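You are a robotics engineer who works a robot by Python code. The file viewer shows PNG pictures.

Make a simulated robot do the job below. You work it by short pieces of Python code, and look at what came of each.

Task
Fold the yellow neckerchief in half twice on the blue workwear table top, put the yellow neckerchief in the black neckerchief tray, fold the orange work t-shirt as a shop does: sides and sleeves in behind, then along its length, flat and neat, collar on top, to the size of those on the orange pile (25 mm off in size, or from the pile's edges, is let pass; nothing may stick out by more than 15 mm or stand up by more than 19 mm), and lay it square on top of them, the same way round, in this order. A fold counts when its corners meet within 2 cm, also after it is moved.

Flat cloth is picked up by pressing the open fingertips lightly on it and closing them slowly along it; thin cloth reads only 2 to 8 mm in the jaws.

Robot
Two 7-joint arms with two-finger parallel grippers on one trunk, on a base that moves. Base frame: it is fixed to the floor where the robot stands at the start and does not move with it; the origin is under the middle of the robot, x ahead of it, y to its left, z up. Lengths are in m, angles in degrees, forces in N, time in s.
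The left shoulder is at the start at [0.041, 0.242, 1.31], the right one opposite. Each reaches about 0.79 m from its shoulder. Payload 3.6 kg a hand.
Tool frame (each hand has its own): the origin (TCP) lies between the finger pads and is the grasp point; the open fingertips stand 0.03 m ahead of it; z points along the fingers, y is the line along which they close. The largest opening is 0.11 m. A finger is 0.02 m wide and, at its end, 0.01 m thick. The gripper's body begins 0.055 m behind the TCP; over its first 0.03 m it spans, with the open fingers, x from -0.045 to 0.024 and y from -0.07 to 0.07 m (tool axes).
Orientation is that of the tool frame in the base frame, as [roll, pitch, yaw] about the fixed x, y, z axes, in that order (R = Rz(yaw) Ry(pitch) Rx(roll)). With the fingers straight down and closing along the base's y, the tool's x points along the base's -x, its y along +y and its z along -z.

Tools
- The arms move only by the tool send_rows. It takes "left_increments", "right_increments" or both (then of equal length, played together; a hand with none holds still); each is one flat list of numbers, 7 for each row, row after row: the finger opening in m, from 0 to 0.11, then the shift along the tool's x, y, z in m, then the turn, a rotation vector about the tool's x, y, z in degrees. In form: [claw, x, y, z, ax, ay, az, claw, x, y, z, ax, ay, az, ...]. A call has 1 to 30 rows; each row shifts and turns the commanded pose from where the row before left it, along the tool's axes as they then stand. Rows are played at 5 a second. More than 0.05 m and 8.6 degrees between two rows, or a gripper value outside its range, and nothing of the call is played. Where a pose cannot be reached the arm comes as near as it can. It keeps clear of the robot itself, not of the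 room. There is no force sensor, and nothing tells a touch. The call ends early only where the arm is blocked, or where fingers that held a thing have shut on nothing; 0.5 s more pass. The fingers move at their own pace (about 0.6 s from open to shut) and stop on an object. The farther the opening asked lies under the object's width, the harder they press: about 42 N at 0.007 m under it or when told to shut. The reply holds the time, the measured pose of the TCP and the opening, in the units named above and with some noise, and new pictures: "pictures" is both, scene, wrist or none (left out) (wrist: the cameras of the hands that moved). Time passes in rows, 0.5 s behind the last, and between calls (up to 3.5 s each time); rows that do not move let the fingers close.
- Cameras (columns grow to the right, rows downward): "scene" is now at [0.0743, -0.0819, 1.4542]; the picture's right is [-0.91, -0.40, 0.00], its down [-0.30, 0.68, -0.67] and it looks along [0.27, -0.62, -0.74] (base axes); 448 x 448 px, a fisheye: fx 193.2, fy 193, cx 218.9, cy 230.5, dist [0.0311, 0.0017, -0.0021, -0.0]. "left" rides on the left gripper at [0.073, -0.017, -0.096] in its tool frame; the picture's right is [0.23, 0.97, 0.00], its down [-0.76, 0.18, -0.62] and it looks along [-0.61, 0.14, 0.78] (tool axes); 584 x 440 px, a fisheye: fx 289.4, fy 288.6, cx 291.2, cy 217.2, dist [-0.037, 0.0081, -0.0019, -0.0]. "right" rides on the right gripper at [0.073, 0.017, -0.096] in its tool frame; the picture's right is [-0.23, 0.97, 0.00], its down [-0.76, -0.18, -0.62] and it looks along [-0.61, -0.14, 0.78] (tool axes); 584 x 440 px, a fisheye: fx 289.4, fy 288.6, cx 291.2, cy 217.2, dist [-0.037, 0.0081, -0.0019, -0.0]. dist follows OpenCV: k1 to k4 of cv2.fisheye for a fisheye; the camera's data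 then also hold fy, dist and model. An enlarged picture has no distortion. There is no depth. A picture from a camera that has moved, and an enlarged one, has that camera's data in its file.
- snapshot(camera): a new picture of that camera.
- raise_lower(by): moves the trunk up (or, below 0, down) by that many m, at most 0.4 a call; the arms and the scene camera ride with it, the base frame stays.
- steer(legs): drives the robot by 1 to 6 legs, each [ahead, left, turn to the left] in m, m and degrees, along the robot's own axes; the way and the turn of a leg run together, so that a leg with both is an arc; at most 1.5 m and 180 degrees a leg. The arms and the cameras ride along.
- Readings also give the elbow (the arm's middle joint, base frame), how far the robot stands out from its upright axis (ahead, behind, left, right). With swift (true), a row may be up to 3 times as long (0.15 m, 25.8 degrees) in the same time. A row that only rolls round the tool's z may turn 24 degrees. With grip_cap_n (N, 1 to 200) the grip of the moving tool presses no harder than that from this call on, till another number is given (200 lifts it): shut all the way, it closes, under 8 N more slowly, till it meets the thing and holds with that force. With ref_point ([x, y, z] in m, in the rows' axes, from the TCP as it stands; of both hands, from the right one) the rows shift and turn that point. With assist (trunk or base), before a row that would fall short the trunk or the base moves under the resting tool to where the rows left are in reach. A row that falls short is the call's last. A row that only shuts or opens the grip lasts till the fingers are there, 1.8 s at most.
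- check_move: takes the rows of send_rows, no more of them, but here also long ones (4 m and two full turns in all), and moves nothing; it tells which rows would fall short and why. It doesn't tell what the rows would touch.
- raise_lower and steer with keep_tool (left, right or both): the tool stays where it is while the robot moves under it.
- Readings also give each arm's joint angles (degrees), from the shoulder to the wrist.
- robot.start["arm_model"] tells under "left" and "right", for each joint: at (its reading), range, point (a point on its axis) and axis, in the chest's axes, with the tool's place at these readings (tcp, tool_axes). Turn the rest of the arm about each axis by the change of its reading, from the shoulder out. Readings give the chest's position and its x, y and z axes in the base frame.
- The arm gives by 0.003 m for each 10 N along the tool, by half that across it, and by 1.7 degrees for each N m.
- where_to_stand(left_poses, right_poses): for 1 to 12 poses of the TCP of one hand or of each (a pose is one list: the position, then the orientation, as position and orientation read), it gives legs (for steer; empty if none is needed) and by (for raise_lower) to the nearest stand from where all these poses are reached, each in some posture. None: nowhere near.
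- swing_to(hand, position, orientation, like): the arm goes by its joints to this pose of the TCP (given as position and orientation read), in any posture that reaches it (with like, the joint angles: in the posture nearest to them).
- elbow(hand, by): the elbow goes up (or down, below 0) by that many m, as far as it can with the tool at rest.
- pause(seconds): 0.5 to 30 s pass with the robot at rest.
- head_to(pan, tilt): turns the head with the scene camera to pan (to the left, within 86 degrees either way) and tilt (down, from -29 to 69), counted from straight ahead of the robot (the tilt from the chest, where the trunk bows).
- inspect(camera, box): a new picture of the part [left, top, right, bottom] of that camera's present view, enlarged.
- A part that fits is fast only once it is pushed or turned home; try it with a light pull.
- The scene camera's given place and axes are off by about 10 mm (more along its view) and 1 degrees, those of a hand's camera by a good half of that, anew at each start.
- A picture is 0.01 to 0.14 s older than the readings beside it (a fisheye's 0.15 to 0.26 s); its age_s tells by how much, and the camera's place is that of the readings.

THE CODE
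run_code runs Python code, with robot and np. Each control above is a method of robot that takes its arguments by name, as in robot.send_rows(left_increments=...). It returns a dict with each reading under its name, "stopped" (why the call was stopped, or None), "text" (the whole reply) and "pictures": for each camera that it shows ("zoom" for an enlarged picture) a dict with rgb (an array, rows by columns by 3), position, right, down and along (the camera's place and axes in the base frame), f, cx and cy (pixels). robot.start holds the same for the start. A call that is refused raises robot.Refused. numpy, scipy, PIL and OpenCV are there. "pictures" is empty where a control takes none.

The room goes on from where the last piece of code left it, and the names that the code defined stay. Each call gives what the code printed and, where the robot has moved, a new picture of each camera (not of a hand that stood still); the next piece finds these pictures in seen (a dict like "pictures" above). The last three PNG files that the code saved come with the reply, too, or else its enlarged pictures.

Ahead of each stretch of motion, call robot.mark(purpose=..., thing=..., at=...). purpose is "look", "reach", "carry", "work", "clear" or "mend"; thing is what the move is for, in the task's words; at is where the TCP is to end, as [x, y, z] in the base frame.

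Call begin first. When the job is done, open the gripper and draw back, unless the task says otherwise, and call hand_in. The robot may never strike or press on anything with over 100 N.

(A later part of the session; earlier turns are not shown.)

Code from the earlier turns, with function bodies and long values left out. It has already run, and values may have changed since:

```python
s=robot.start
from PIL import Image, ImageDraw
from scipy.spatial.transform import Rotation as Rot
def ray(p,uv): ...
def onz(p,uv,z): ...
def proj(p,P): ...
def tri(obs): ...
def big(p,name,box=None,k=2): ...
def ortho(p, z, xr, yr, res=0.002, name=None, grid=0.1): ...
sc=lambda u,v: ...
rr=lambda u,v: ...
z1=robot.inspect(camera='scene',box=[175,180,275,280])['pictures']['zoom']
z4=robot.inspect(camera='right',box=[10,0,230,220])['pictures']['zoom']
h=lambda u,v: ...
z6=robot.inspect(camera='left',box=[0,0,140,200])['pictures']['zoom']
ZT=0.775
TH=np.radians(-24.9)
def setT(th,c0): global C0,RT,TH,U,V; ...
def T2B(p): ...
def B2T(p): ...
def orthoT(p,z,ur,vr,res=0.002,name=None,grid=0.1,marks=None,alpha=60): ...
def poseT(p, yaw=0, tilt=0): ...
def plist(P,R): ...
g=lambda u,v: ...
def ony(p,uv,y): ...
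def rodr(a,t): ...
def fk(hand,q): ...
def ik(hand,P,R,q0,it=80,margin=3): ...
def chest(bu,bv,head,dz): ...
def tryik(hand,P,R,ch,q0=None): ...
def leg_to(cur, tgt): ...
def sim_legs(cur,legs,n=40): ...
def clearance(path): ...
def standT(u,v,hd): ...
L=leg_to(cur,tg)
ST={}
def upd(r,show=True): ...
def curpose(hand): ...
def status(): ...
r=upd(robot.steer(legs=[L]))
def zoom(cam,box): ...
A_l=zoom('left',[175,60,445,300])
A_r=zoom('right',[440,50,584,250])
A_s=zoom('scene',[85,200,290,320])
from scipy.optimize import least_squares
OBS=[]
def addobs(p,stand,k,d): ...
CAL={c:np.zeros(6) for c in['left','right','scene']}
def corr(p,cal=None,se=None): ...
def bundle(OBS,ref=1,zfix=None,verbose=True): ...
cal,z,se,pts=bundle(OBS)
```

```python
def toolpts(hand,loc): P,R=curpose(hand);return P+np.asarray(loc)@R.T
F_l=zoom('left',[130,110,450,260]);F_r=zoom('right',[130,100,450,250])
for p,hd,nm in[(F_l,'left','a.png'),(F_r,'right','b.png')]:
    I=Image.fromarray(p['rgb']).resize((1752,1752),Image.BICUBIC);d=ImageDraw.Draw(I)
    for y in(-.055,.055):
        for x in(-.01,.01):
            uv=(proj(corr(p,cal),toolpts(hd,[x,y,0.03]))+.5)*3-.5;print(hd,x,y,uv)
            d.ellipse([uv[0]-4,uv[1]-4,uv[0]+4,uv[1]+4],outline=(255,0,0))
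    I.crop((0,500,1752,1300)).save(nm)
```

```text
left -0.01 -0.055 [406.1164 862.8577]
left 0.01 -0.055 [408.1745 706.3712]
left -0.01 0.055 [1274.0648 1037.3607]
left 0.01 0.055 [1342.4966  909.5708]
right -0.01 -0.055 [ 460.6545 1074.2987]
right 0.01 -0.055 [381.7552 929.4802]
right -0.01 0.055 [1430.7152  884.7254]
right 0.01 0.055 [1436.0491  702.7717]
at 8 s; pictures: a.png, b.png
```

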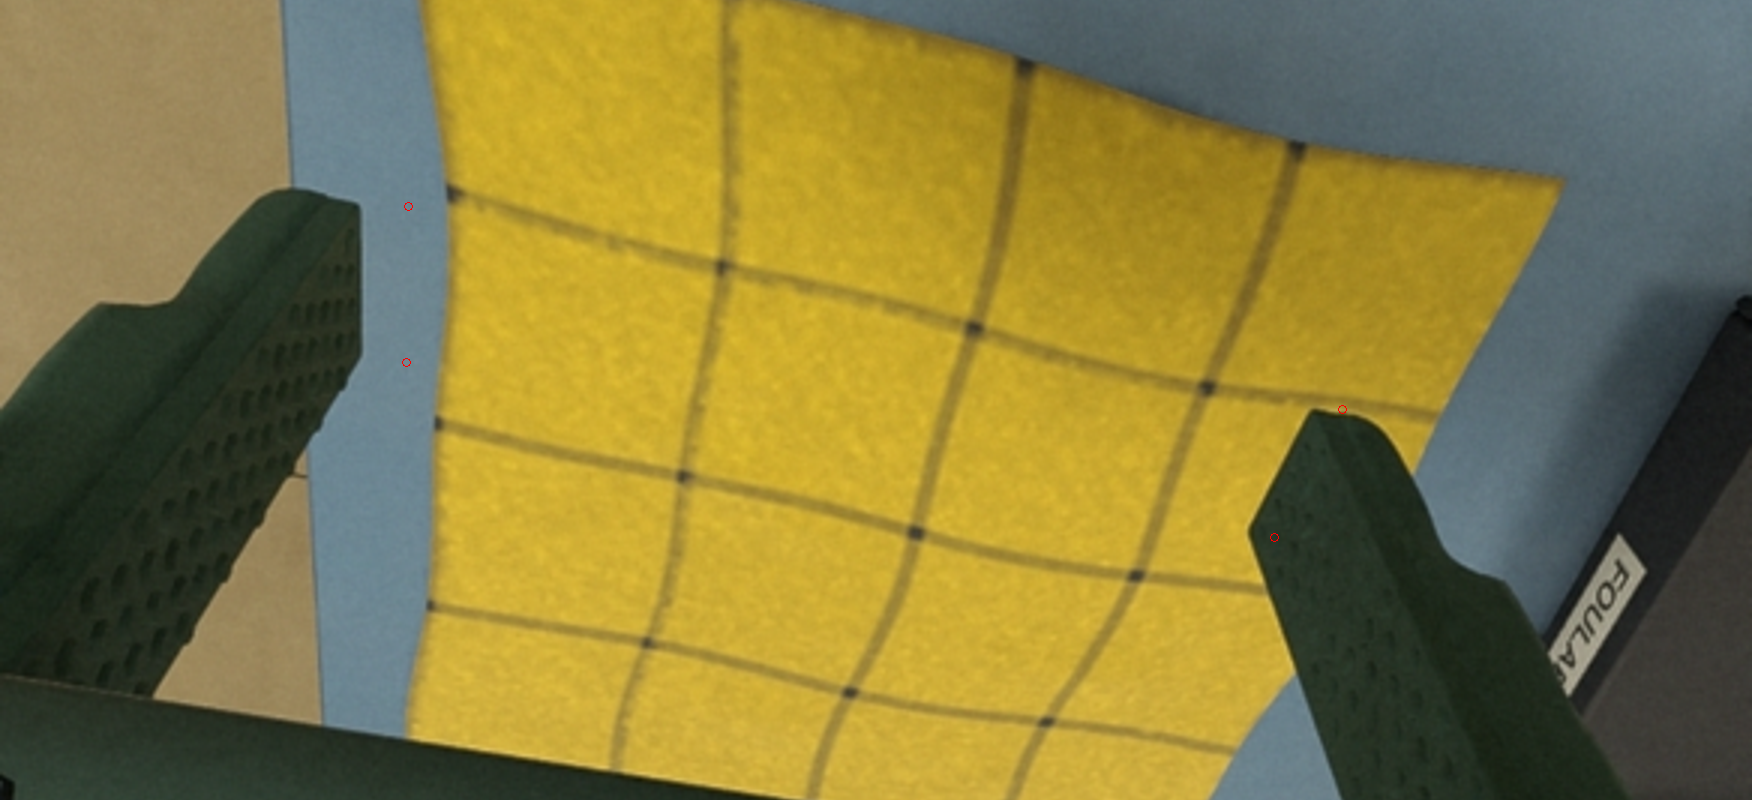

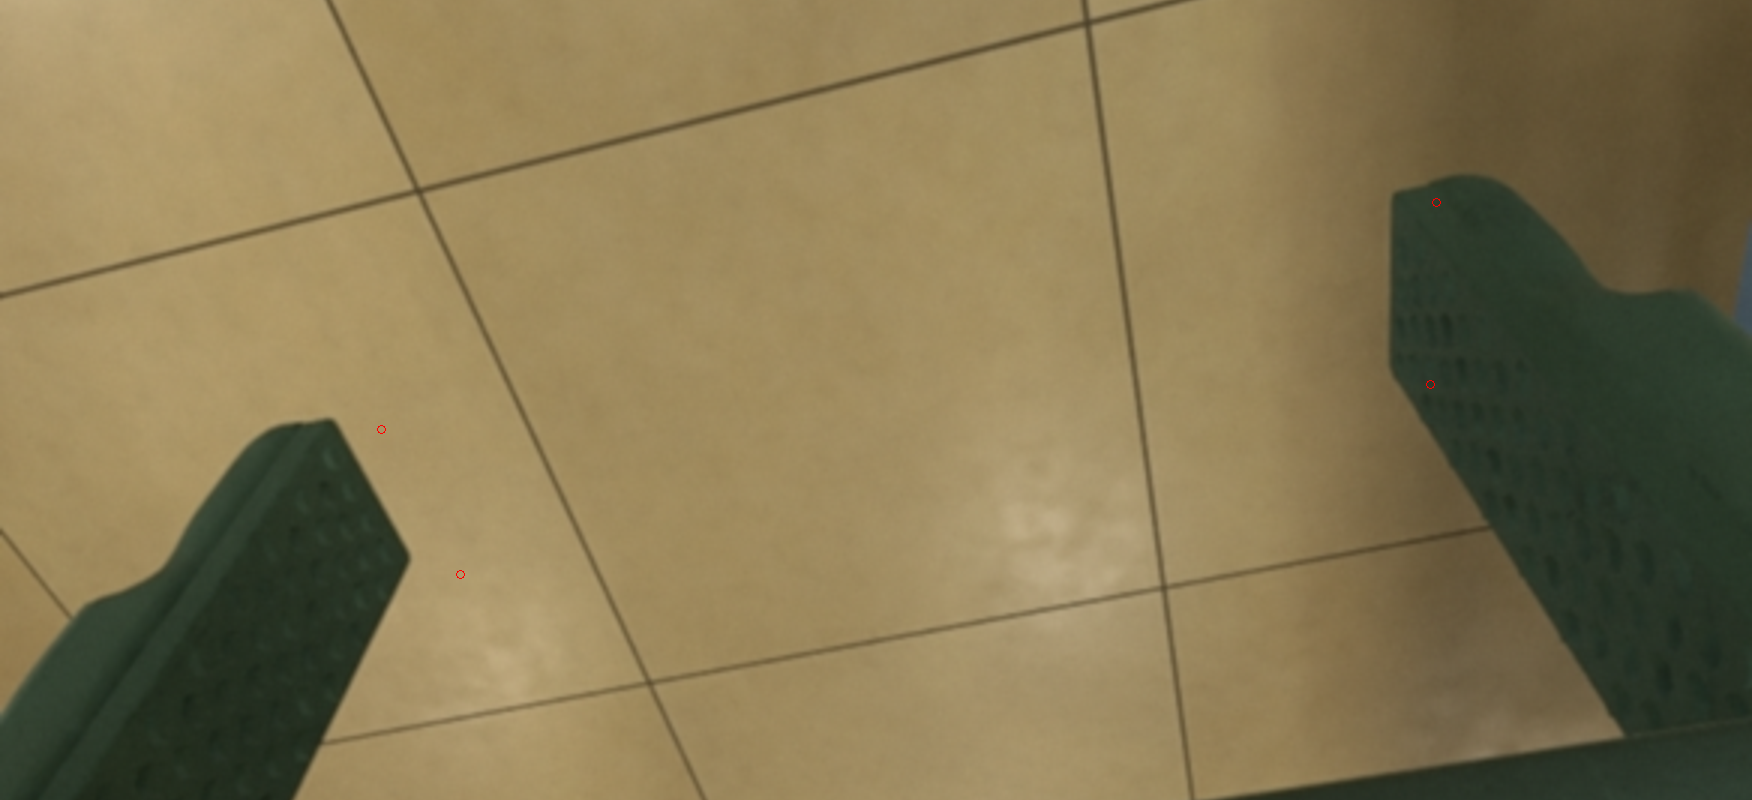

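```python
TIPS=[]
def addtips(p,hd,k,d):
    for loc,uv in d.items(): TIPS.append((p,toolpts(hd,[loc[0],loc[1],0.03]),((uv[0]+.5)/k-.5,(uv[1]+.5)/k-.5)))
addtips(F_l,'left',3,{(-.01,-.055):(361,856),(.01,-.055):(360,705),(-.01,.055):(1248,1028),(.01,.055):(1312,908)})
addtips(F_r,'right',3,{(-.01,-.055):(411,1058),(.01,-.055):(332,918),(-.01,.055):(1390,868),(.01,.055):(1393,694)})
def bundle2(OBS,groups,ref=1,zfix=None,verbose=True):
    # groups: id(pic)-> posture key (own small pose error, in the camera's axes)
    names=sorted({o[2] for o in OBS});stands=sorted({o[1] for o in OBS}-{ref});gk=sorted(set(groups.values()))
    P0={n:np.mean([onz(a[0],a[3],ZT) for a in OBS if a[2]==n],0)[:2] for n in names}
    a=19+3*len(stands);b=a+6*len(gk)
    x0=np.r_[np.zeros(18),ZT,np.zeros(b-19),np.concatenate([P0[n] for n in names])]
    pics={id(o[0]):(o[0],o[1]) for o in OBS}
    def unpack(x):
        cal={c:x[6*i:6*i+6] for i,c in enumerate(['left','right','scene'])}
        se={st:x[19+3*i:22+3*i] for i,st in enumerate(stands)};se[ref]=np.zeros(3)
        ge={k:x[a+6*i:a+6*i+6] for i,k in enumerate(gk)}
        return cal,x[18],se,dict(zip(names,x[b:].reshape(-1,2))),ge
    def res(x):
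        cal,z,se,pts,ge=unpack(x);r=[]
        cp={k:corr(p,{p['cam']:cal[p['cam']]+(ge[groups[k]] if k in groups else 0)},se[st]) for k,(p,st) in pics.items()}
        for p,st,n,uv in OBS:
            zz=z-(0.002 if n[0]=='C' else 0)
            r+=list((proj(cp[id(p)],[*pts[n],zz])-uv)/p['f']/0.002)
        for p,P,uv in TIPS: r+=list((proj(corr(p,cal),P)-uv)/p['f']/0.004)
        for c in cal:
            k=1 if c=='scene' else .6
            r+=list(cal[c][:3]/(np.array([.006,.006,.013])*k))+list(cal[c][3:]/np.radians(0.7*k))
        for st in stands: r+=list(se[st]/[0.003,0.003,0.003])
        for k in gk: r+=list(ge[k]/[.002,.002,.002,.004,.004,.004])
        if zfix: r.append((z-zfix)/0.001)
        return np.array(r)
    o=least_squares(res,x0,loss='soft_l1',f_scale=2);cal,z,se,pts,ge=unpack(o.x)
    cov=np.linalg.inv(o.jac.T@o.jac)
    if verbose:
        print('z',z,'+-',np.sqrt(cov[18,18]),'rms',np.sqrt(np.mean(res(o.x)[:2*len(OBS)]**2)),se)
        for c in cal: print(c,cal[c][:3]*1000,np.degrees(cal[c][3:]))
        for k in ge: print(k,ge[k][:3]*1000,np.degrees(ge[k][3:]))
    return cal,z,se,pts,ge
GR={id(z4):'r0',id(A_r):'r0',id(z6):'l0',id(A_l):'l0',id(z1):'s0',id(A_s):'s1'}
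cal,z,se,pts,ge=bundle2(OBS,GR)
for n in ['00','40','04','44','22','C']: print(n,B2T([*pts[n],z])[:2])
CAL.update(cal);ZT=z-0.002
A_s2=zoom('scene',[60,100,300,330])
orthoT([corr(A_s2)],z,(-0.1,0.9),(-0.7,0.1),0.001,'a.png');
A_l2=zoom('left',[170,0,584,310])
orthoT([corr(A_l2)],z,(-0.1,0.9),(-0.7,0.1),0.001,'b.png');
```

```text
z 0.7980194219988753 +- 0.003057141442109278 rms 0.5255222386816308 {0: array([ 0.0014, -0.0009,  0.0004]), 1: array([0., 0., 0.])}
left [  4.7724   0.2931 -10.8065] [-0.0067  0.12   -0.3547]
right [4.3742 3.6473 6.951 ] [ 0.1073 -0.0281 -0.2739]
scene [-3.2813  6.0713 10.7158] [-0.5772 -0.3247  0.45  ]
l0 [-1.1481  0.5902 -0.6383] [ 0.0148 -0.0348 -0.2356]
r0 [-0.9877  0.0534  0.3515] [ 0.0873 -0.1115 -0.0421]
s0 [-0.0858  0.658  -0.2823] [-0.0689 -0.0087  0.0342]
s1 [-0.2665 -0.0474  0.5205] [ 0.011  -0.0252  0.0118]
00 [ 0.0319 -0.1035]
40 [ 0.3512 -0.1104]
04 [ 0.0293 -0.4241]
44 [ 0.3527 -0.4321]
22 [ 0.2016 -0.2748]
C [-0.0034  0.0027]
at 8 s; pictures: a.png, b.png
```

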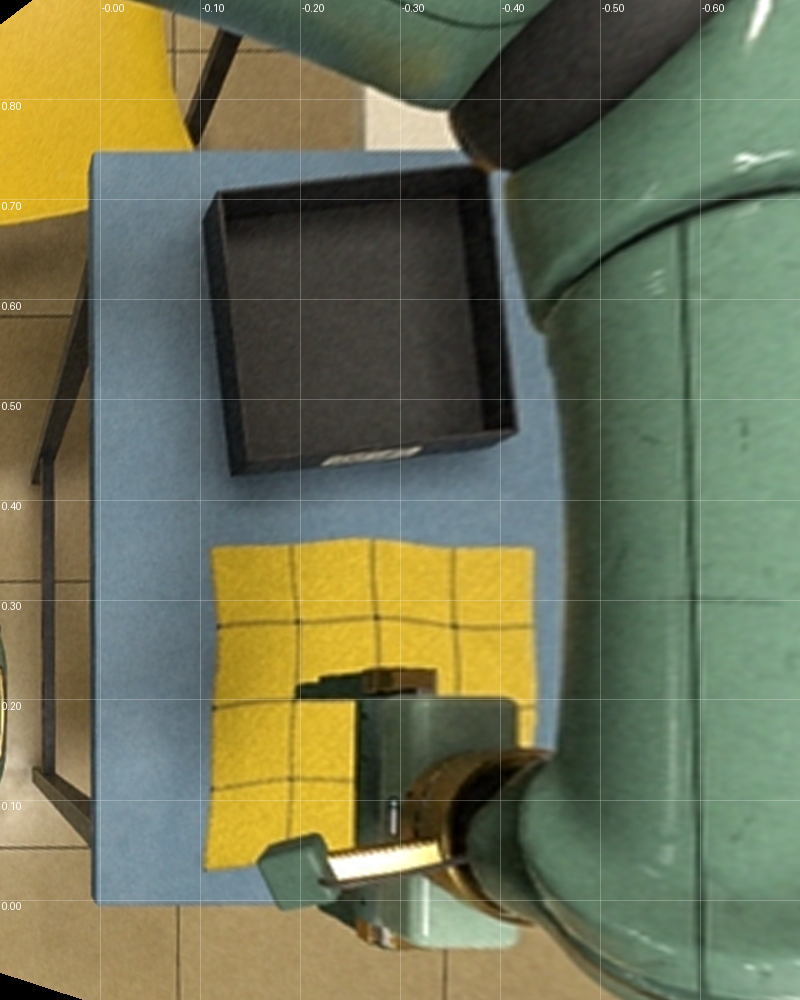

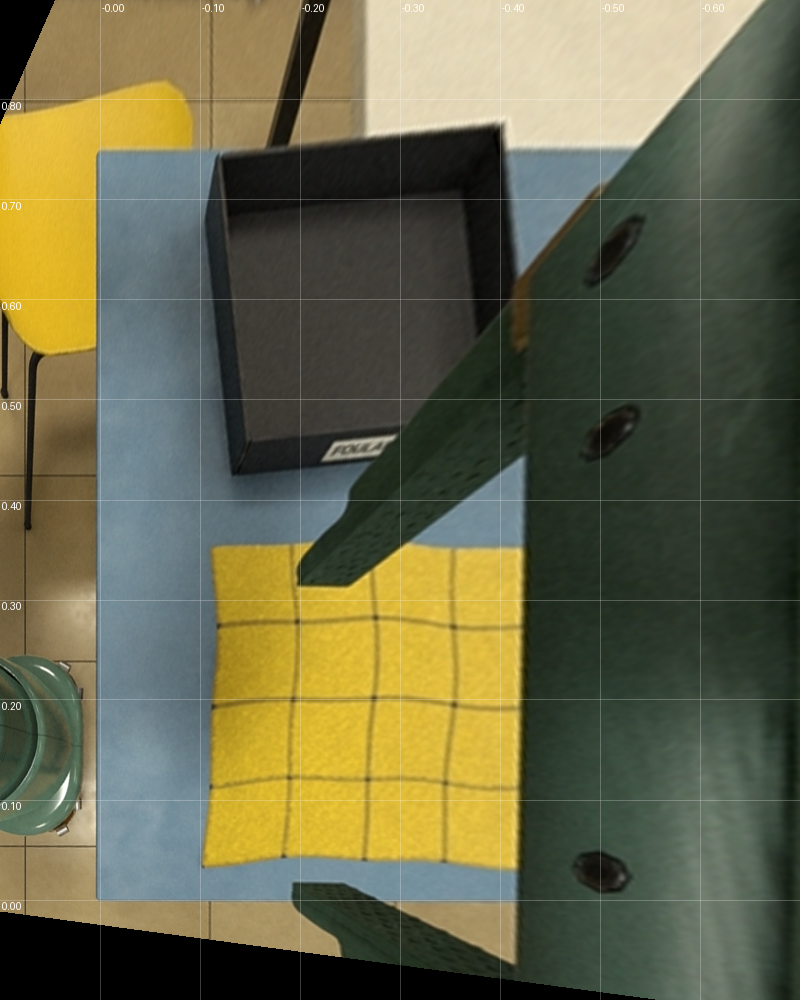

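```python
from scipy.spatial.transform import Slerp
from scipy.interpolate import CubicSpline, PchipInterpolator
CMD={}
def sync(hands=('left','right')):
    for hd in hands:
        P,R=curpose(hd);CMD[hd]=[P,R,CMD[hd][2] if hd in CMD else 0.11]
sync()
def oriT(yaw=0,tilt=0,spin=0,roll=0):
    # yaw: direction of lean in table frame; tilt: fingers lean that way; spin about the fingers (about the upright)
    return RT@Rot.from_euler('z',yaw,degrees=True).as_matrix()@Rot.from_euler('y',-tilt,degrees=True).as_matrix()@Rot.from_euler('x',roll,degrees=True).as_matrix()@Rot.from_euler('z',spin,degrees=True).as_matrix()@np.diag([-1,1,-1.])
def W(tip,R,gap,off=(0,0,0.03)):
    # waypoint by the middle of the fingertips (table frame)
    return [T2B(tip)-R@np.array(off),R,gap]
def tipT(w): return B2T(w[0]+0.03*w[1][:,2])
def interp(w0,ws,ns,ease=True):
    # smooth path through waypoints; ns rows for each stretch
    al=[w0]+ws;t=np.r_[0,np.cumsum(ns)].astype(float)
    tips=np.array([w[0]+0.03*w[1][:,2] for w in al])
    tt=np.arange(1,t[-1]+1)
    if len(al)==2:
        x=tt/t[-1];x=(0.5*x+0.5*(3*x**2-2*x**3)) if ease else x
        ts=x*t[-1];P=tips[0]+np.outer(x,tips[1]-tips[0])
    else:
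        ts=tt;P=T2B(PchipInterpolator(t,B2T(tips))(ts))
    Rs=Slerp(t,Rot.from_matrix([w[1] for w in al]))(np.clip(ts,0,t[-1])).as_matrix()
    gs=np.interp(ts,t,[w[2] for w in al])
    return [[p-0.03*R[:,2],R,float(g_)] for p,R,g_ in zip(P,Rs,gs)]
def rows(w0,path):
    out=[];P,R=w0[0],w0[1]
    for p,r,g_ in path:
        d=R.T@(p-P);w=np.degrees(Rot.from_matrix(R.T@r).as_rotvec())
        out+= [float(np.clip(g_,0,0.11))]+list(map(float,d))+list(map(float,w));P,R=p,r
    return out
def mkargs(pl,pr):
    a={}
    if pl: a['left_increments']=rows(CMD['left'],pl)
    if pr: a['right_increments']=rows(CMD['right'],pr)
    return a
def check(pl=None,pr=None):
    a=mkargs(pl,pr)
    for k,v in a.items():
        m=np.array(v).reshape(-1,7);print(k,len(m),'max step',round(np.linalg.norm(m[:,1:4],axis=1).max(),4),round(np.linalg.norm(m[:,4:],axis=1).max(),1))
    print(robot.check_move(**a)['text'])
def play(pl=None,pr=None,show=True,**kw):
    r=robot.send_rows(**mkargs(pl,pr),pictures='none',**kw);upd(r,False)
    if pl: CMD['left']=list(pl[-1])
    if pr: CMD['right']=list(pr[-1])
    extra=[l for l in r['text'].split('\n') if not l.startswith(('time_s','left_','right_','trunk travel','robot x','stands out','chest','head pan'))]
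    if extra: print('NOTE',extra)
    if show: status();dev()
    return r
def dev():
    for hd in['left','right']:
        P,R=curpose(hd);print(' dev',hd,np.round(RT.T@(P+.03*R[:,2]-CMD[hd][0]-.03*CMD[hd][1][:,2])*1000,1),np.round(np.degrees(RT.T@Rot.from_matrix(R@CMD[hd][1].T).as_rotvec()),1))
def mark(purpose,thing,w): robot.mark(purpose=purpose,thing=thing,at=[float(x) for x in w[0]])
def curchest(dz=0): return np.array(ST['chest position'])+[0,0,dz],np.array(ST['chest axes']).T
def simik(hand,ws,ch,q0=None):
    q=ST[hand+'_joint angles'] if q0 is None else q0
    for w in ws:
        q,e,el=tryik(hand,w[0],w[1],ch,q);print(hand,np.round(tipT(w),3),np.round(q).astype(int),round(e,4),np.round(el,2))
    return q
for dz in(-0.2,-0.25):
  for tl in (22,28):
    print(dz,tl)
    simik('left',[W([0.32,-0.422,0.8],oriT(-90,tl),0),W([0.31,-0.27,0.95],oriT(-90,tl),0),W([0.31,-0.12,0.81],oriT(-90,32),0)],curchest(dz))
    simik('right',[W([0.06,-0.415,0.8],oriT(-90,tl),0),W([0.07,-0.27,0.95],oriT(-90,tl),0),W([0.07,-0.12,0.81],oriT(-90,32),0)],curchest(dz))
```

```text
-0.2 22
left [ 0.32  -0.422  0.8  ] [ 73   9 -64  46  73 -86  60] 0.0 [ 0.45 -0.08  1.01]
left [ 0.31 -0.27  0.95] [  80   28  -64  102  106 -128  110] 0.0 [ 0.56 -0.07  1.06]
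left [ 0.31 -0.12  0.81] [  57   37  -81  137   73 -128  134] 0.0 [ 0.6  -0.    0.95]
right [ 0.06  -0.415  0.8  ] [ 59 -11  -5  48 143  99 160] 0.0 [ 0.01 -0.05  0.96]
right [ 0.07 -0.27  0.95] [ 64  16 -42 101 150 161 159] 0.0 [-0.12 -0.06  0.98]
right [ 0.07 -0.12  0.81] [ 21  19 -44 137 124 147 169] 0.0 [-0.14  0.11  0.83]
-0.2 28
left [ 0.32  -0.422  0.8  ] [ 70  14 -66  56  67 -83  65] 0.0001 [ 0.48 -0.08  1.  ]
left [ 0.31 -0.27  0.95] [  78   30  -65  108   99 -126  111] 0.0 [ 0.56 -0.06  1.05]
left [ 0.31 -0.12  0.81] [  57   37  -81  137   73 -128  134] 0.0 [ 0.6  -0.01  0.96]
right [ 0.06  -0.415  0.8  ] [ 53 -11  -5  58 142  96 160] 0.0 [ 0.01 -0.03  0.93]
right [ 0.07 -0.27  0.95] [ 59  15 -39 107 140 161 155] 0.0 [-0.11 -0.05  0.96]
right [ 0.07 -0.12  0.81] [ 21  19 -44 137 124 147 169] 0.0 [-0.14  0.11  0.83]
-0.25 22
left [ 0.32  -0.422  0.8  ] [ 76  11 -62  51  77 -95  64] 0.0002 [ 0.46 -0.09  0.98]
left [ 0.31 -0.27  0.95] [  87   28  -64  100  115 -133  113] 0.0001 [ 0.55 -0.08  1.04]
left [ 0.31 -0.12  0.81] [  68   37  -81  141   89 -133  143] 0.0 [ 0.59 -0.03  0.95]
right [ 0.06  -0.415  0.8  ] [ 62  -9  -8  52 142 109 156] 0.0002 [ 0.   -0.06  0.93]
right [ 0.07 -0.27  0.95] [ 75  19 -47  99 161 161 164] 0.0001 [-0.13 -0.07  0.98]
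right [ 0.07 -0.12  0.81] [ 35  25 -50 140 127 161 169] 0.0099 [-0.16  0.05  0.82]
-0.25 28
left [ 0.32  -0.422  0.8  ] [ 74  15 -64  60  72 -91  68] 0.0 [ 0.48 -0.08  0.97]
left [ 0.31 -0.27  0.95] [  85   29  -64  106  108 -131  114] 0.0 [ 0.56 -0.07  1.03]
left [ 0.31 -0.12  0.81] [  68   37  -82  141   88 -133  143] 0.0001 [ 0.59 -0.03  0.95]
right [ 0.06  -0.415  0.8  ] [ 56 -10  -8  61 141 106 157] 0.0001 [ 0.   -0.04  0.9 ]
right [ 0.07 -0.27  0.95] [ 71  19 -45 105 154 160 164] 0.0001 [-0.13 -0.07  0.96]
right [ 0.07 -0.12  0.81] [ 35  25 -50 140 127 161 169] 0.0099 [-0.16  0.05  0.82]
at 8 s; pictures: none, as the robot has not moved
```

```python
def swing(hand,w,like):
    e=Rot.from_matrix(w[1]).as_euler('xyz',degrees=True)
    r=robot.swing_to(hand=hand,position=[float(x) for x in w[0]],orientation=[float(x) for x in e],like=[float(x) for x in like]);upd(r,False);sync([hand]);return r
wl=W([0.322,-0.41,1.065],oriT(-90,24),0.035);wr=W([0.060,-0.40,1.065],oriT(-90,24),0.035)
pl=interp(CMD['left'],[wl],[11]);check(pl)
ql=simik('left',[wl],curchest());qr=simik('right',[wr],curchest(),ql)
mark('reach','yellow neckerchief',wl)
play(pl,show=False)
mark('reach','yellow neckerchief',wr)
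r=swing('right',wr,qr);status()
```

```text
left_increments 11 max step 0.0411 2.7
every row is in reach
left [ 0.322 -0.41   1.065] [ 75  15 -62  61  78 -98  69] 0.0 [ 0.48 -0.08  1.23]
right [ 0.06  -0.4    1.065] [ 75  15 -63  63  78 -99  71] 0.0 [-0.11 -0.08  1.23]
NOTE ["left joints allow a turn about the tool's z of: [240.0, -100.0]"]
t 17.1 base T [0.1902 0.2604] -90.3 chest z 1.3107
left tcp [ 0.3225 -0.398   1.0921] tip [ 0.3225 -0.4102  1.0647] z [ 0.   -0.41 -0.91] y [ 1. -0.  0.] gap 0.035 q [ 77  16 -67  61  80 -96  70] elb [ 0.49 -0.09  1.24]
right tcp [ 0.0601 -0.3883  1.0925] tip [ 0.0601 -0.4004  1.0651] z [ 0.   -0.4  -0.91] y [1. 0. 0.] gap 0.11 q [  75   14  -62   63   78 -100   71] elb [-0.11 -0.08  1.22]
at 17 s; pictures: scene, right, left
```

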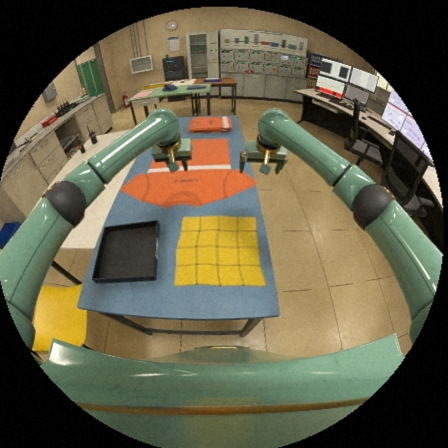

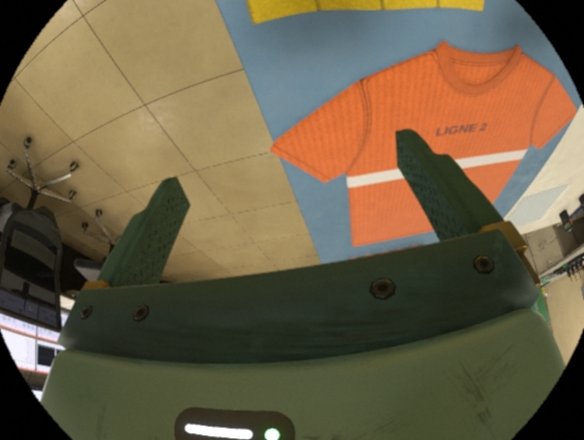

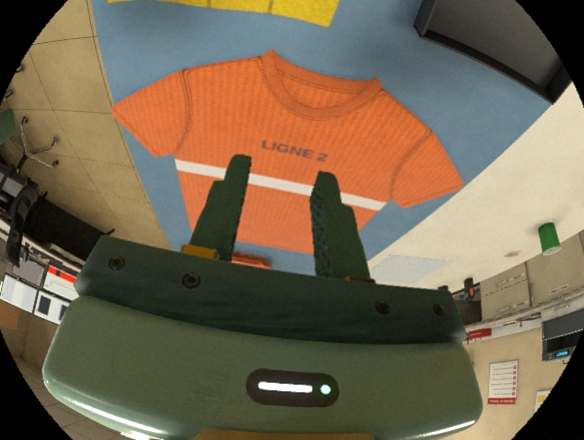

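```python
B_l=zoom('left',[100,0,470,270]);B_r=zoom('right',[235,0,584,260]);B_s=zoom('scene',[115,110,275,295]);B_p=zoom('scene',[175,105,245,150])
orthoT([corr(B_l)],ZT+.002,(-0.05,0.8),(-1.4,-0.3),0.001,'a.png');
orthoT([corr(B_r)],ZT+.002,(-0.05,0.8),(-1.4,-0.3),0.001,'b.png');
orthoT([corr(B_s)],ZT+.002,(-0.05,0.8),(-1.9,0),0.0013,'c.png');
```

```text
at 17 s; pictures: a.png, b.png, c.png
```

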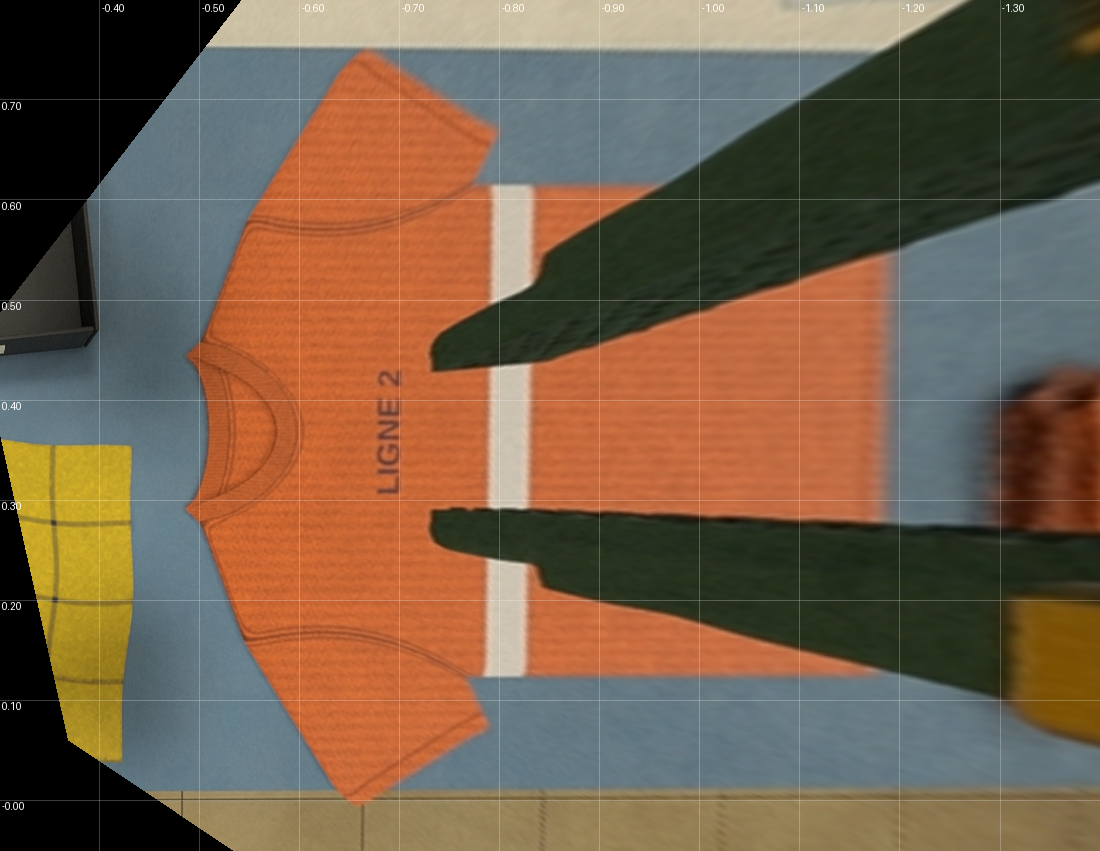

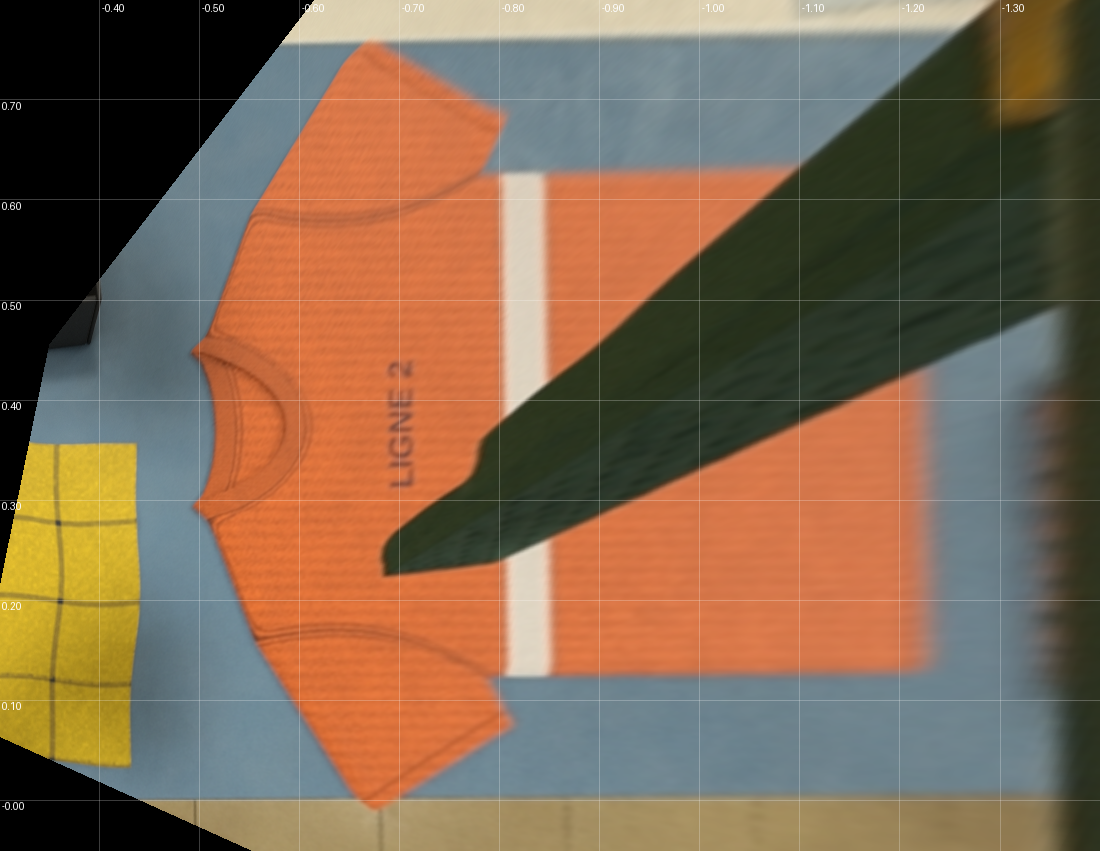

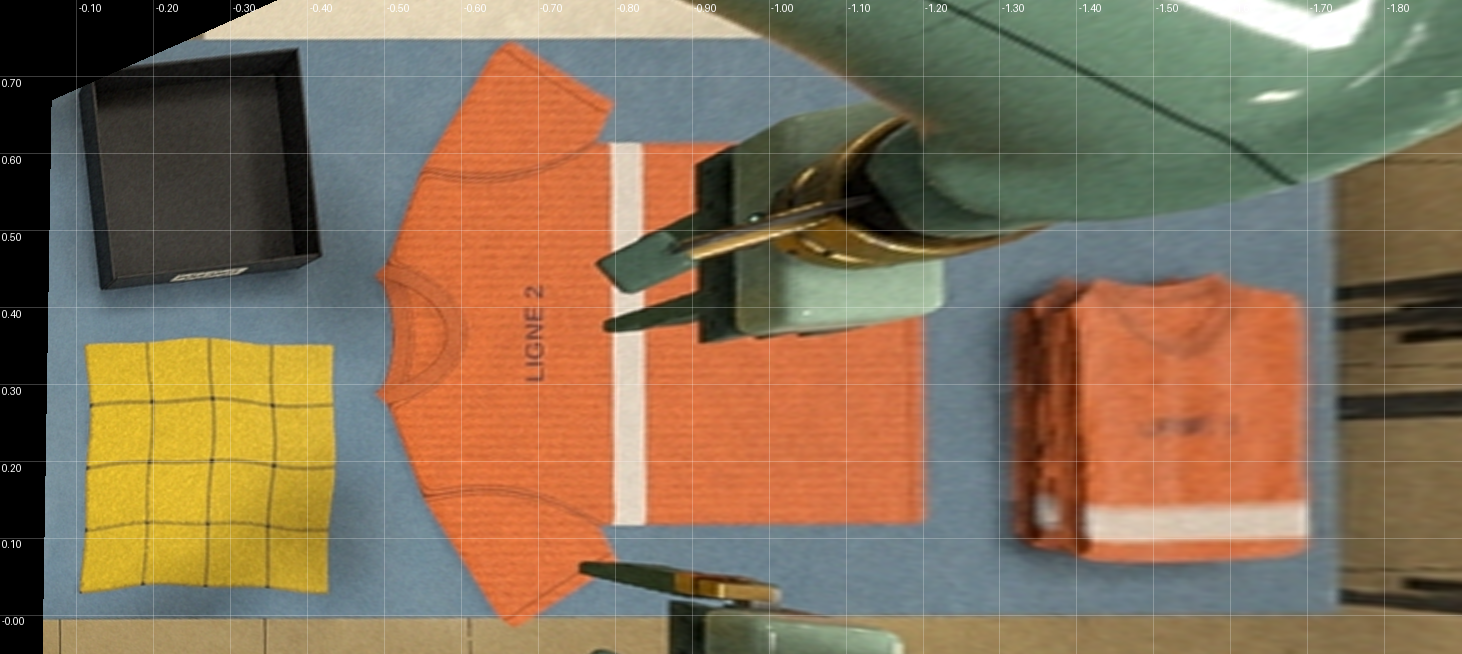

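```python
robot.mark(purpose='reach',thing='yellow neckerchief',at=[float(x) for x in CMD['left'][0]-[0,0,0.2]])
r=upd(robot.raise_lower(by=-0.2));sync();print(ST['chest axes'],ST['stands out'])
C_l=zoom('left',[130,0,450,260]);C_r=zoom('right',[130,0,450,260])
big(C_l,'a.png',None,2);big(C_r,'b.png',None,2)
```

```text
t 20.1 base T [0.1903 0.2605] -90.3 chest z 1.111
left tcp [ 0.3229 -0.398   0.8929] tip [ 0.3228 -0.4102  0.8655] z [-0.   -0.41 -0.91] y [ 1. -0.  0.] gap 0.035 q [  75   20  -52   83   79 -115   83] elb [ 0.51 -0.12  0.98]
right tcp [ 0.0597 -0.3875  0.8933] tip [ 0.0598 -0.3996  0.8659] z [ 0.   -0.4  -0.91] y [1. 0. 0.] gap 0.11 q [  73   18  -50   84   78 -118   84] elb [-0.13 -0.11  0.97]
[[-0.4196, -0.8797, -0.2239], [0.9026, -0.4305, 0.0], [-0.0964, -0.2021, 0.9746]] [0.68, 0.29, 0.4, 0.4]
at 20 s; pictures: scene, right, left, a.png, b.png
```

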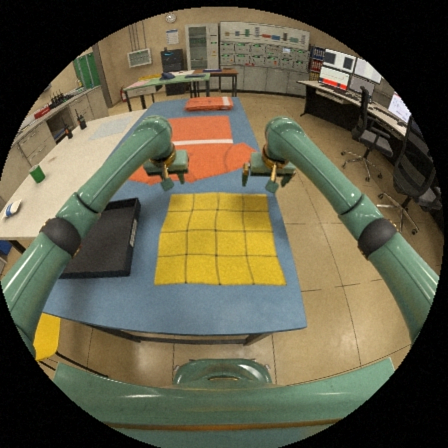

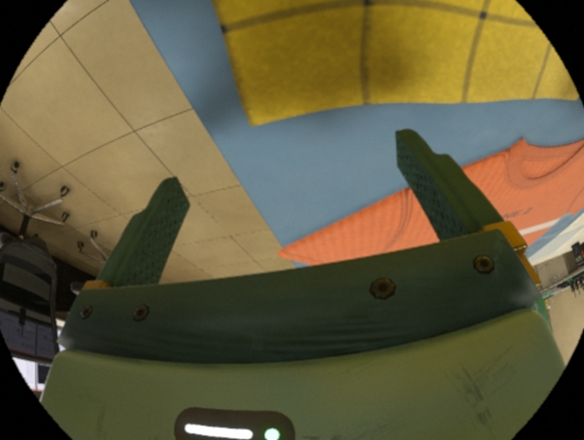

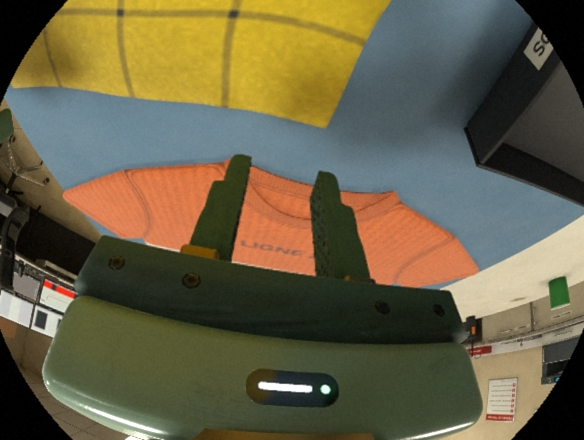

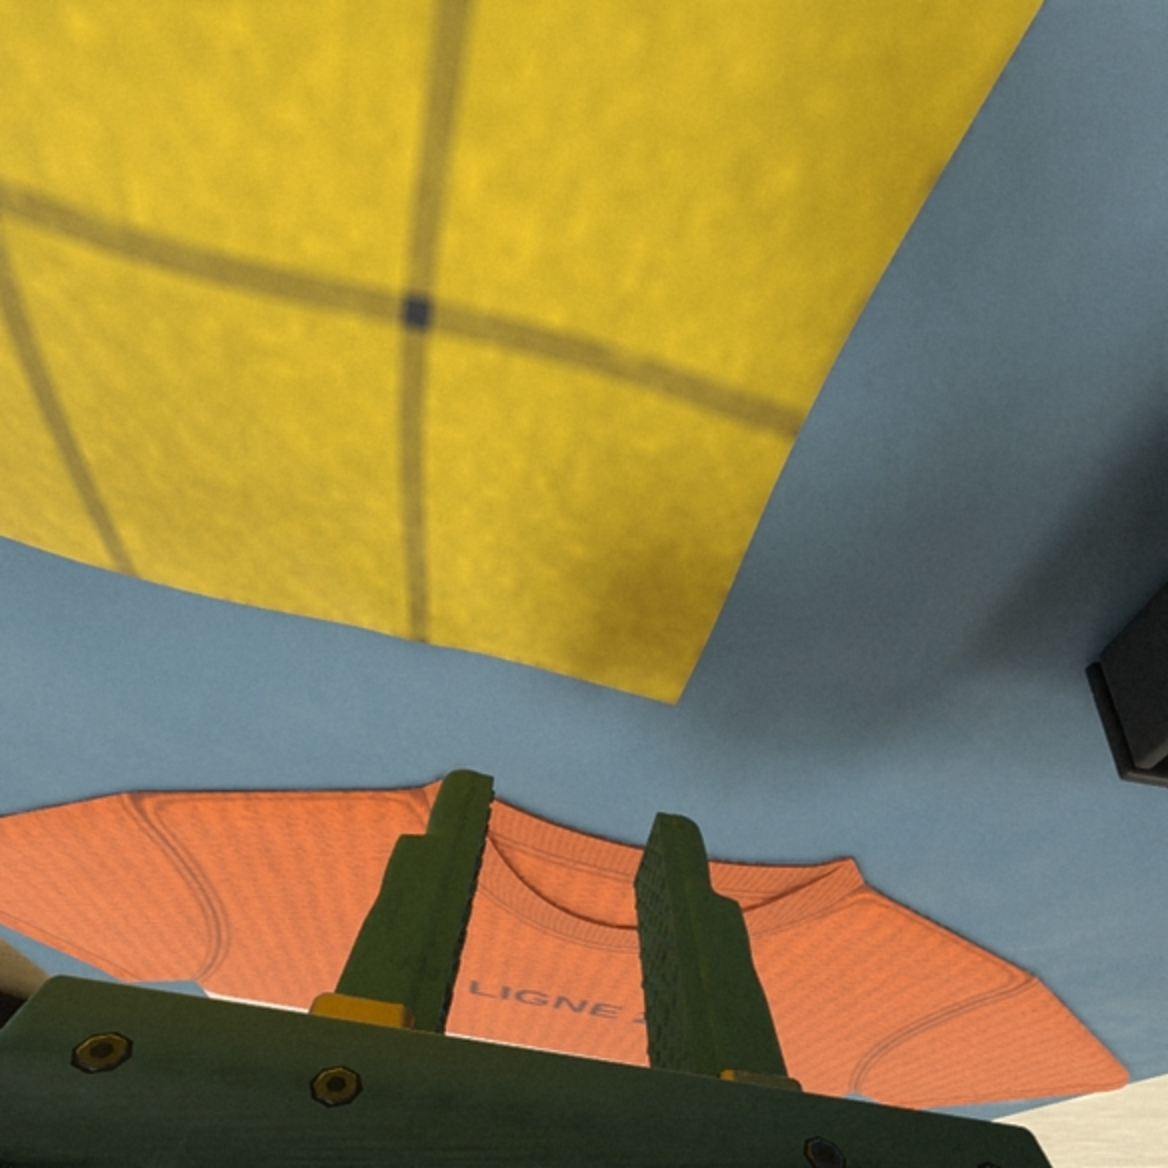

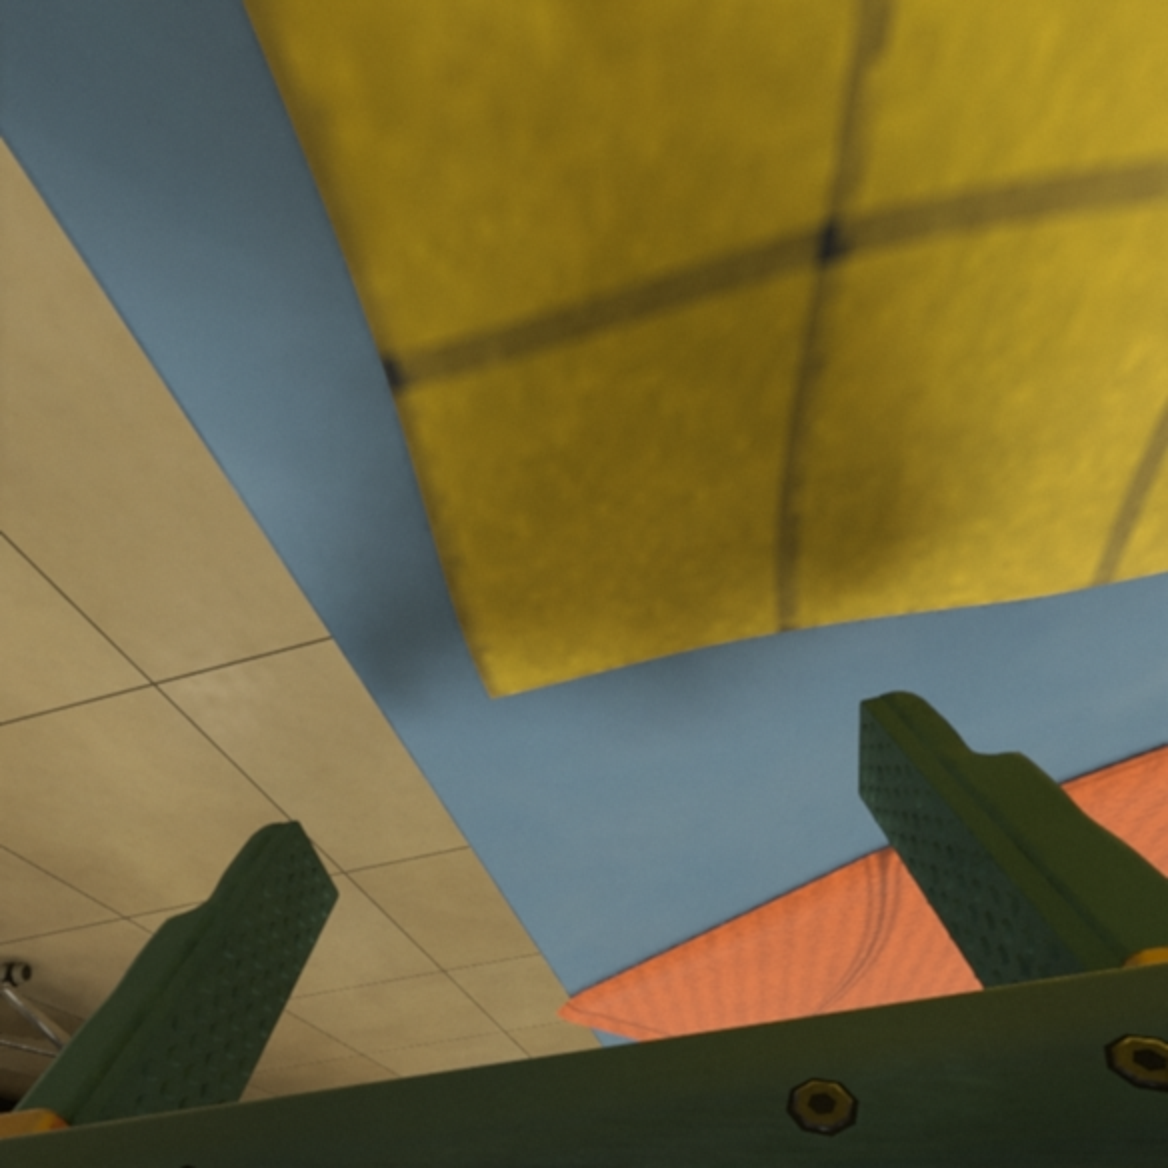

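```python
b=ST['robot x, y, heading'];print('chest rel',Rot.from_euler('z',-b[2],degrees=True).apply(np.array(ST['chest position'])-[b[0],b[1],0]))
addobs(C_l,1,2,{'33':(417,313),'44':(677,704),'43':(800,425),'34':(420,640),'24':(125,573),'sN1':(441,779),'sN2':(852,858)})
addobs(C_r,1,2,{'13':(829,242),'03':(390,373),'04':(495,697),'14':(787,630),'24':(1102,583)})
def addortho(p,stand,z,d,top,left,res):
    for n,(c,r_) in d.items():
        P=T2B([top-r_*res,left-c*res,z]);OBS.append((p,stand,n,tuple(proj(corr(p),P))))
addortho(B_l,1,ZT+.002,{'44':(132,446),'33':(54,523),'23':(55,600),'sN1':(186,509),'sN2':(187,355),'sA1':(489,727),'sA2':(498,131),'sS1':(486,676),'sS2':(493,185),'sS3':(527,676)},0.8,-0.3,0.001)
addortho(B_r,1,ZT+.002,{'44':(137,444),'04':(131,767),'33':(58,523),'23':(60,601),'13':(52,680),'sN1':(192,508),'sN2':(191,353),'sA1':(516,724),'sA2':(508,116),'sS1':(507,677),'sS2':(502,173),'sS3':(551,676)},0.8,-0.3,0.001)
addortho(B_s,1,ZT+.002,{'44':(333,346),'04':(328,594),'00':(80,592),'40':(87,345),'33':(273,406),'23':(274,465),'13':(270,525),'11':(147,523),'31':(152,402),'sN1':(375,395),'sN2':(375,273),'sA2':(614,103),'sS1':(613,525),'sS2':(611,143),'sS3':(646,525)},0.8,0,0.0013)
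GR.update({id(C_l):'l2',id(C_r):'r2',id(B_l):'l1',id(B_r):'r1',id(B_s):'s1'})
cal,z,se,pts,ge=bundle2(OBS,GR)
for n in ['00','40','04','44','22','C','sN1','sN2','sA1','sA2','sS1','sS2']: print(n,B2T([*pts[n],z])[:2])
for p,k in[(C_l,'l2'),(C_r,'r2')]:
    R=np.stack([p['right'],p['down'],p['along']],1);print(k,RT.T@R@ge[k][:3]*1000)
```

```text
chest rel [0.0842 0.0012 1.111 ]
z 0.7968577143524693 +- 0.0014269115836184096 rms 0.9621244793132633 {0: array([ 0.0012, -0.0019,  0.0003]), 1: array([0., 0., 0.])}
left [  4.6238   0.2519 -11.032 ] [-0.0453  0.2291 -0.6082]
right [4.609  4.1864 7.212 ] [ 0.3639 -0.1314 -0.3422]
scene [-2.3579  5.8855 11.012 ] [-0.6228 -0.497   0.4067]
l0 [ 0.0208  0.6918 -0.1456] [ 0.0265 -0.0609 -0.0798]
l1 [ 0.8711  1.0823 -1.9592] [-0.1147  0.0101 -0.3   ]
l2 [0.5578 1.5806 0.5887] [ 0.0053  0.1825 -0.0303]
r0 [-0.6432  0.4737  1.0329] [-0.0981  0.0593 -0.0713]
r1 [-2.1927 -0.475   0.2218] [ 0.3949 -0.065   0.0962]
r2 [-2.3803 -1.3057  0.1862] [-0.0133 -0.3107 -0.118 ]
s0 [-0.0043  0.689  -0.5589] [-0.0433  0.0136  0.0192]
s1 [-0.2532 -0.0919  0.8096] [-0.0179 -0.0644  0.0227]
00 [ 0.033  -0.1041]
40 [ 0.3532 -0.1106]
04 [ 0.0314 -0.4264]
44 [ 0.354  -0.4328]
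22 [ 0.2035 -0.2756]
C [-0.0026  0.0023]
sN1 [ 0.2893 -0.4883]
sN2 [ 0.4451 -0.4874]
sA1 [ 0.0712 -0.8007]
sA2 [ 0.6731 -0.7981]
sS1 [ 0.1212 -0.7963]
sS2 [ 0.6185 -0.7936]
l2 [ 0.9057 -1.097   1.0639]
r2 [-2.1066  0.9124 -1.4615]
at 20 s; pictures: none, as the robot has not moved
```

```python
CAL.update(cal);ZT=0.795
print(B2T(onz(corr(C_l),h(677,704),0.797)),B2T(onz(corr(C_r),h(495,697),0.797)))
wl=W([0.353-0.031,-0.432+0.012,0.7965],oriT(-90,8),0.035);wr=W([0.033+0.031,-0.426+0.012,0.7965],oriT(-90,8),0.035)
wl0=W(tipT(wl)+[0,0,0.012],wl[1],0.035);wr0=W(tipT(wr)+[0,0,0.012],wr[1],0.035)
pl=interp(CMD['left'],[wl0,wl],[4,3]);pr=interp(CMD['right'],[wr0,wr],[4,3]);check(pl,pr)
mark('reach','yellow neckerchief',wl)
r=play(pl,pr)
```

```text
[ 0.3521 -0.4303  0.797 ] [ 0.0352 -0.4285  0.797 ]
left_increments 7 max step 0.0191 4.0
right_increments 7 max step 0.0199 4.0
every row is in reach
NOTE ["left joints allow a turn about the tool's z of: [240.0, -100.0]", "right joints allow a turn about the tool's z of: [100.0, -240.0]"]
t 21.7 base T [0.1902 0.2604] -90.3 chest z 1.1117
left tcp [ 0.322  -0.415   0.8281] tip [ 0.3219 -0.4192  0.7984] z [-0.   -0.14 -0.99] y [ 1. -0. -0.] gap 0.035 q [  78   10  -52   53   83 -112   69] elb [ 0.46 -0.14  0.99]
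right tcp [ 0.0642 -0.4104  0.8324] tip [ 0.0641 -0.4148  0.8027] z [-0.   -0.15 -0.99] y [ 1.  0. -0.] gap 0.035 q [  77    7  -50   54   81 -114   69] elb [-0.07 -0.13  0.99]
 dev left [-0.1  0.8  1.9] [-0.1  0.1 -0.1]
 dev right [ 0.1 -0.8  6.2] [-0.4  0.2  0.1]
at 22 s; pictures: scene, right, left
```

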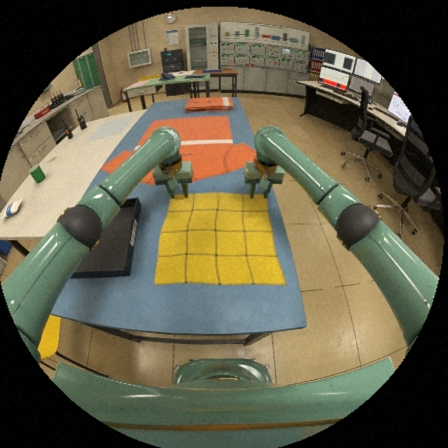

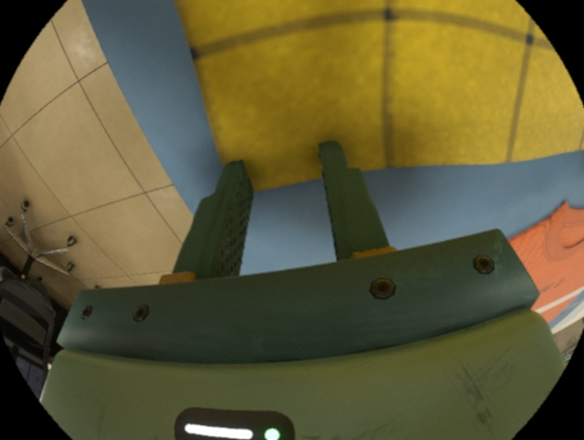

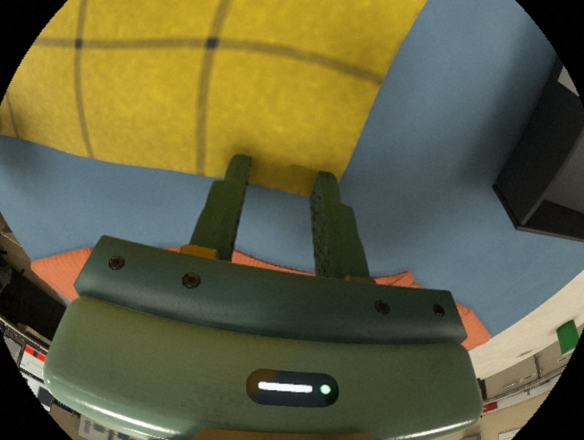

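```python
def seq(w0,items):
    # items: (tip shift in table frame from w0, gap)
    return [[w0[0]+RT@np.array(d,float),w0[1],g_] for d,g_ in items]
gs=[0.035,0.030,0.025,0.020,0.015,0.010,0.005,0.0,0.0]
pl=seq(CMD['left'],[((-(0.035-max(g_,0.004))/2,0,0),g_) for g_ in gs])
pr=seq(CMD['right'],[(((0.035-max(g_,0.004))/2,0,0.004),g_) for g_ in gs])
mark('reach','yellow neckerchief',pl[-1])
r=play(pl,pr)
def tipsview(names=('a.png','b.png'),box=(190,80,400,250),k=1.5):
    out=[]
    for hd,nm in zip(('left','right'),names):
        p=zoom(hd,box);big(p,nm,None,k);out.append(p)
    return out
tipsview();
```

```text
NOTE ["left joints allow a turn about the tool's z of: [240.0, -100.0]", "right joints allow a turn about the tool's z of: [100.0, -240.0]"]
t 24.1 base T [0.1902 0.2604] -90.3 chest z 1.1113
left tcp [ 0.3063 -0.4155  0.8279] tip [ 0.3064 -0.4197  0.7982] z [ 0.   -0.14 -0.99] y [ 1. -0.  0.] gap 0.0 q [  78    8  -53   52   82 -112   70] elb [ 0.45 -0.14  0.99]
right tcp [ 0.0794 -0.4102  0.8325] tip [ 0.0792 -0.4146  0.8028] z [-0.01 -0.15 -0.99] y [ 1.   -0.   -0.01] gap 0.0018 q [  78    5  -51   52   80 -114   70] elb [-0.06 -0.13  0.99]
 dev left [-0.1  0.3  1.7] [-0.2 -0.2 -0.1]
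 dev right [-0.3 -0.6  2.3] [-0.4  0.4 -0.1]
at 24 s; pictures: scene, right, left, a.png, b.png
```

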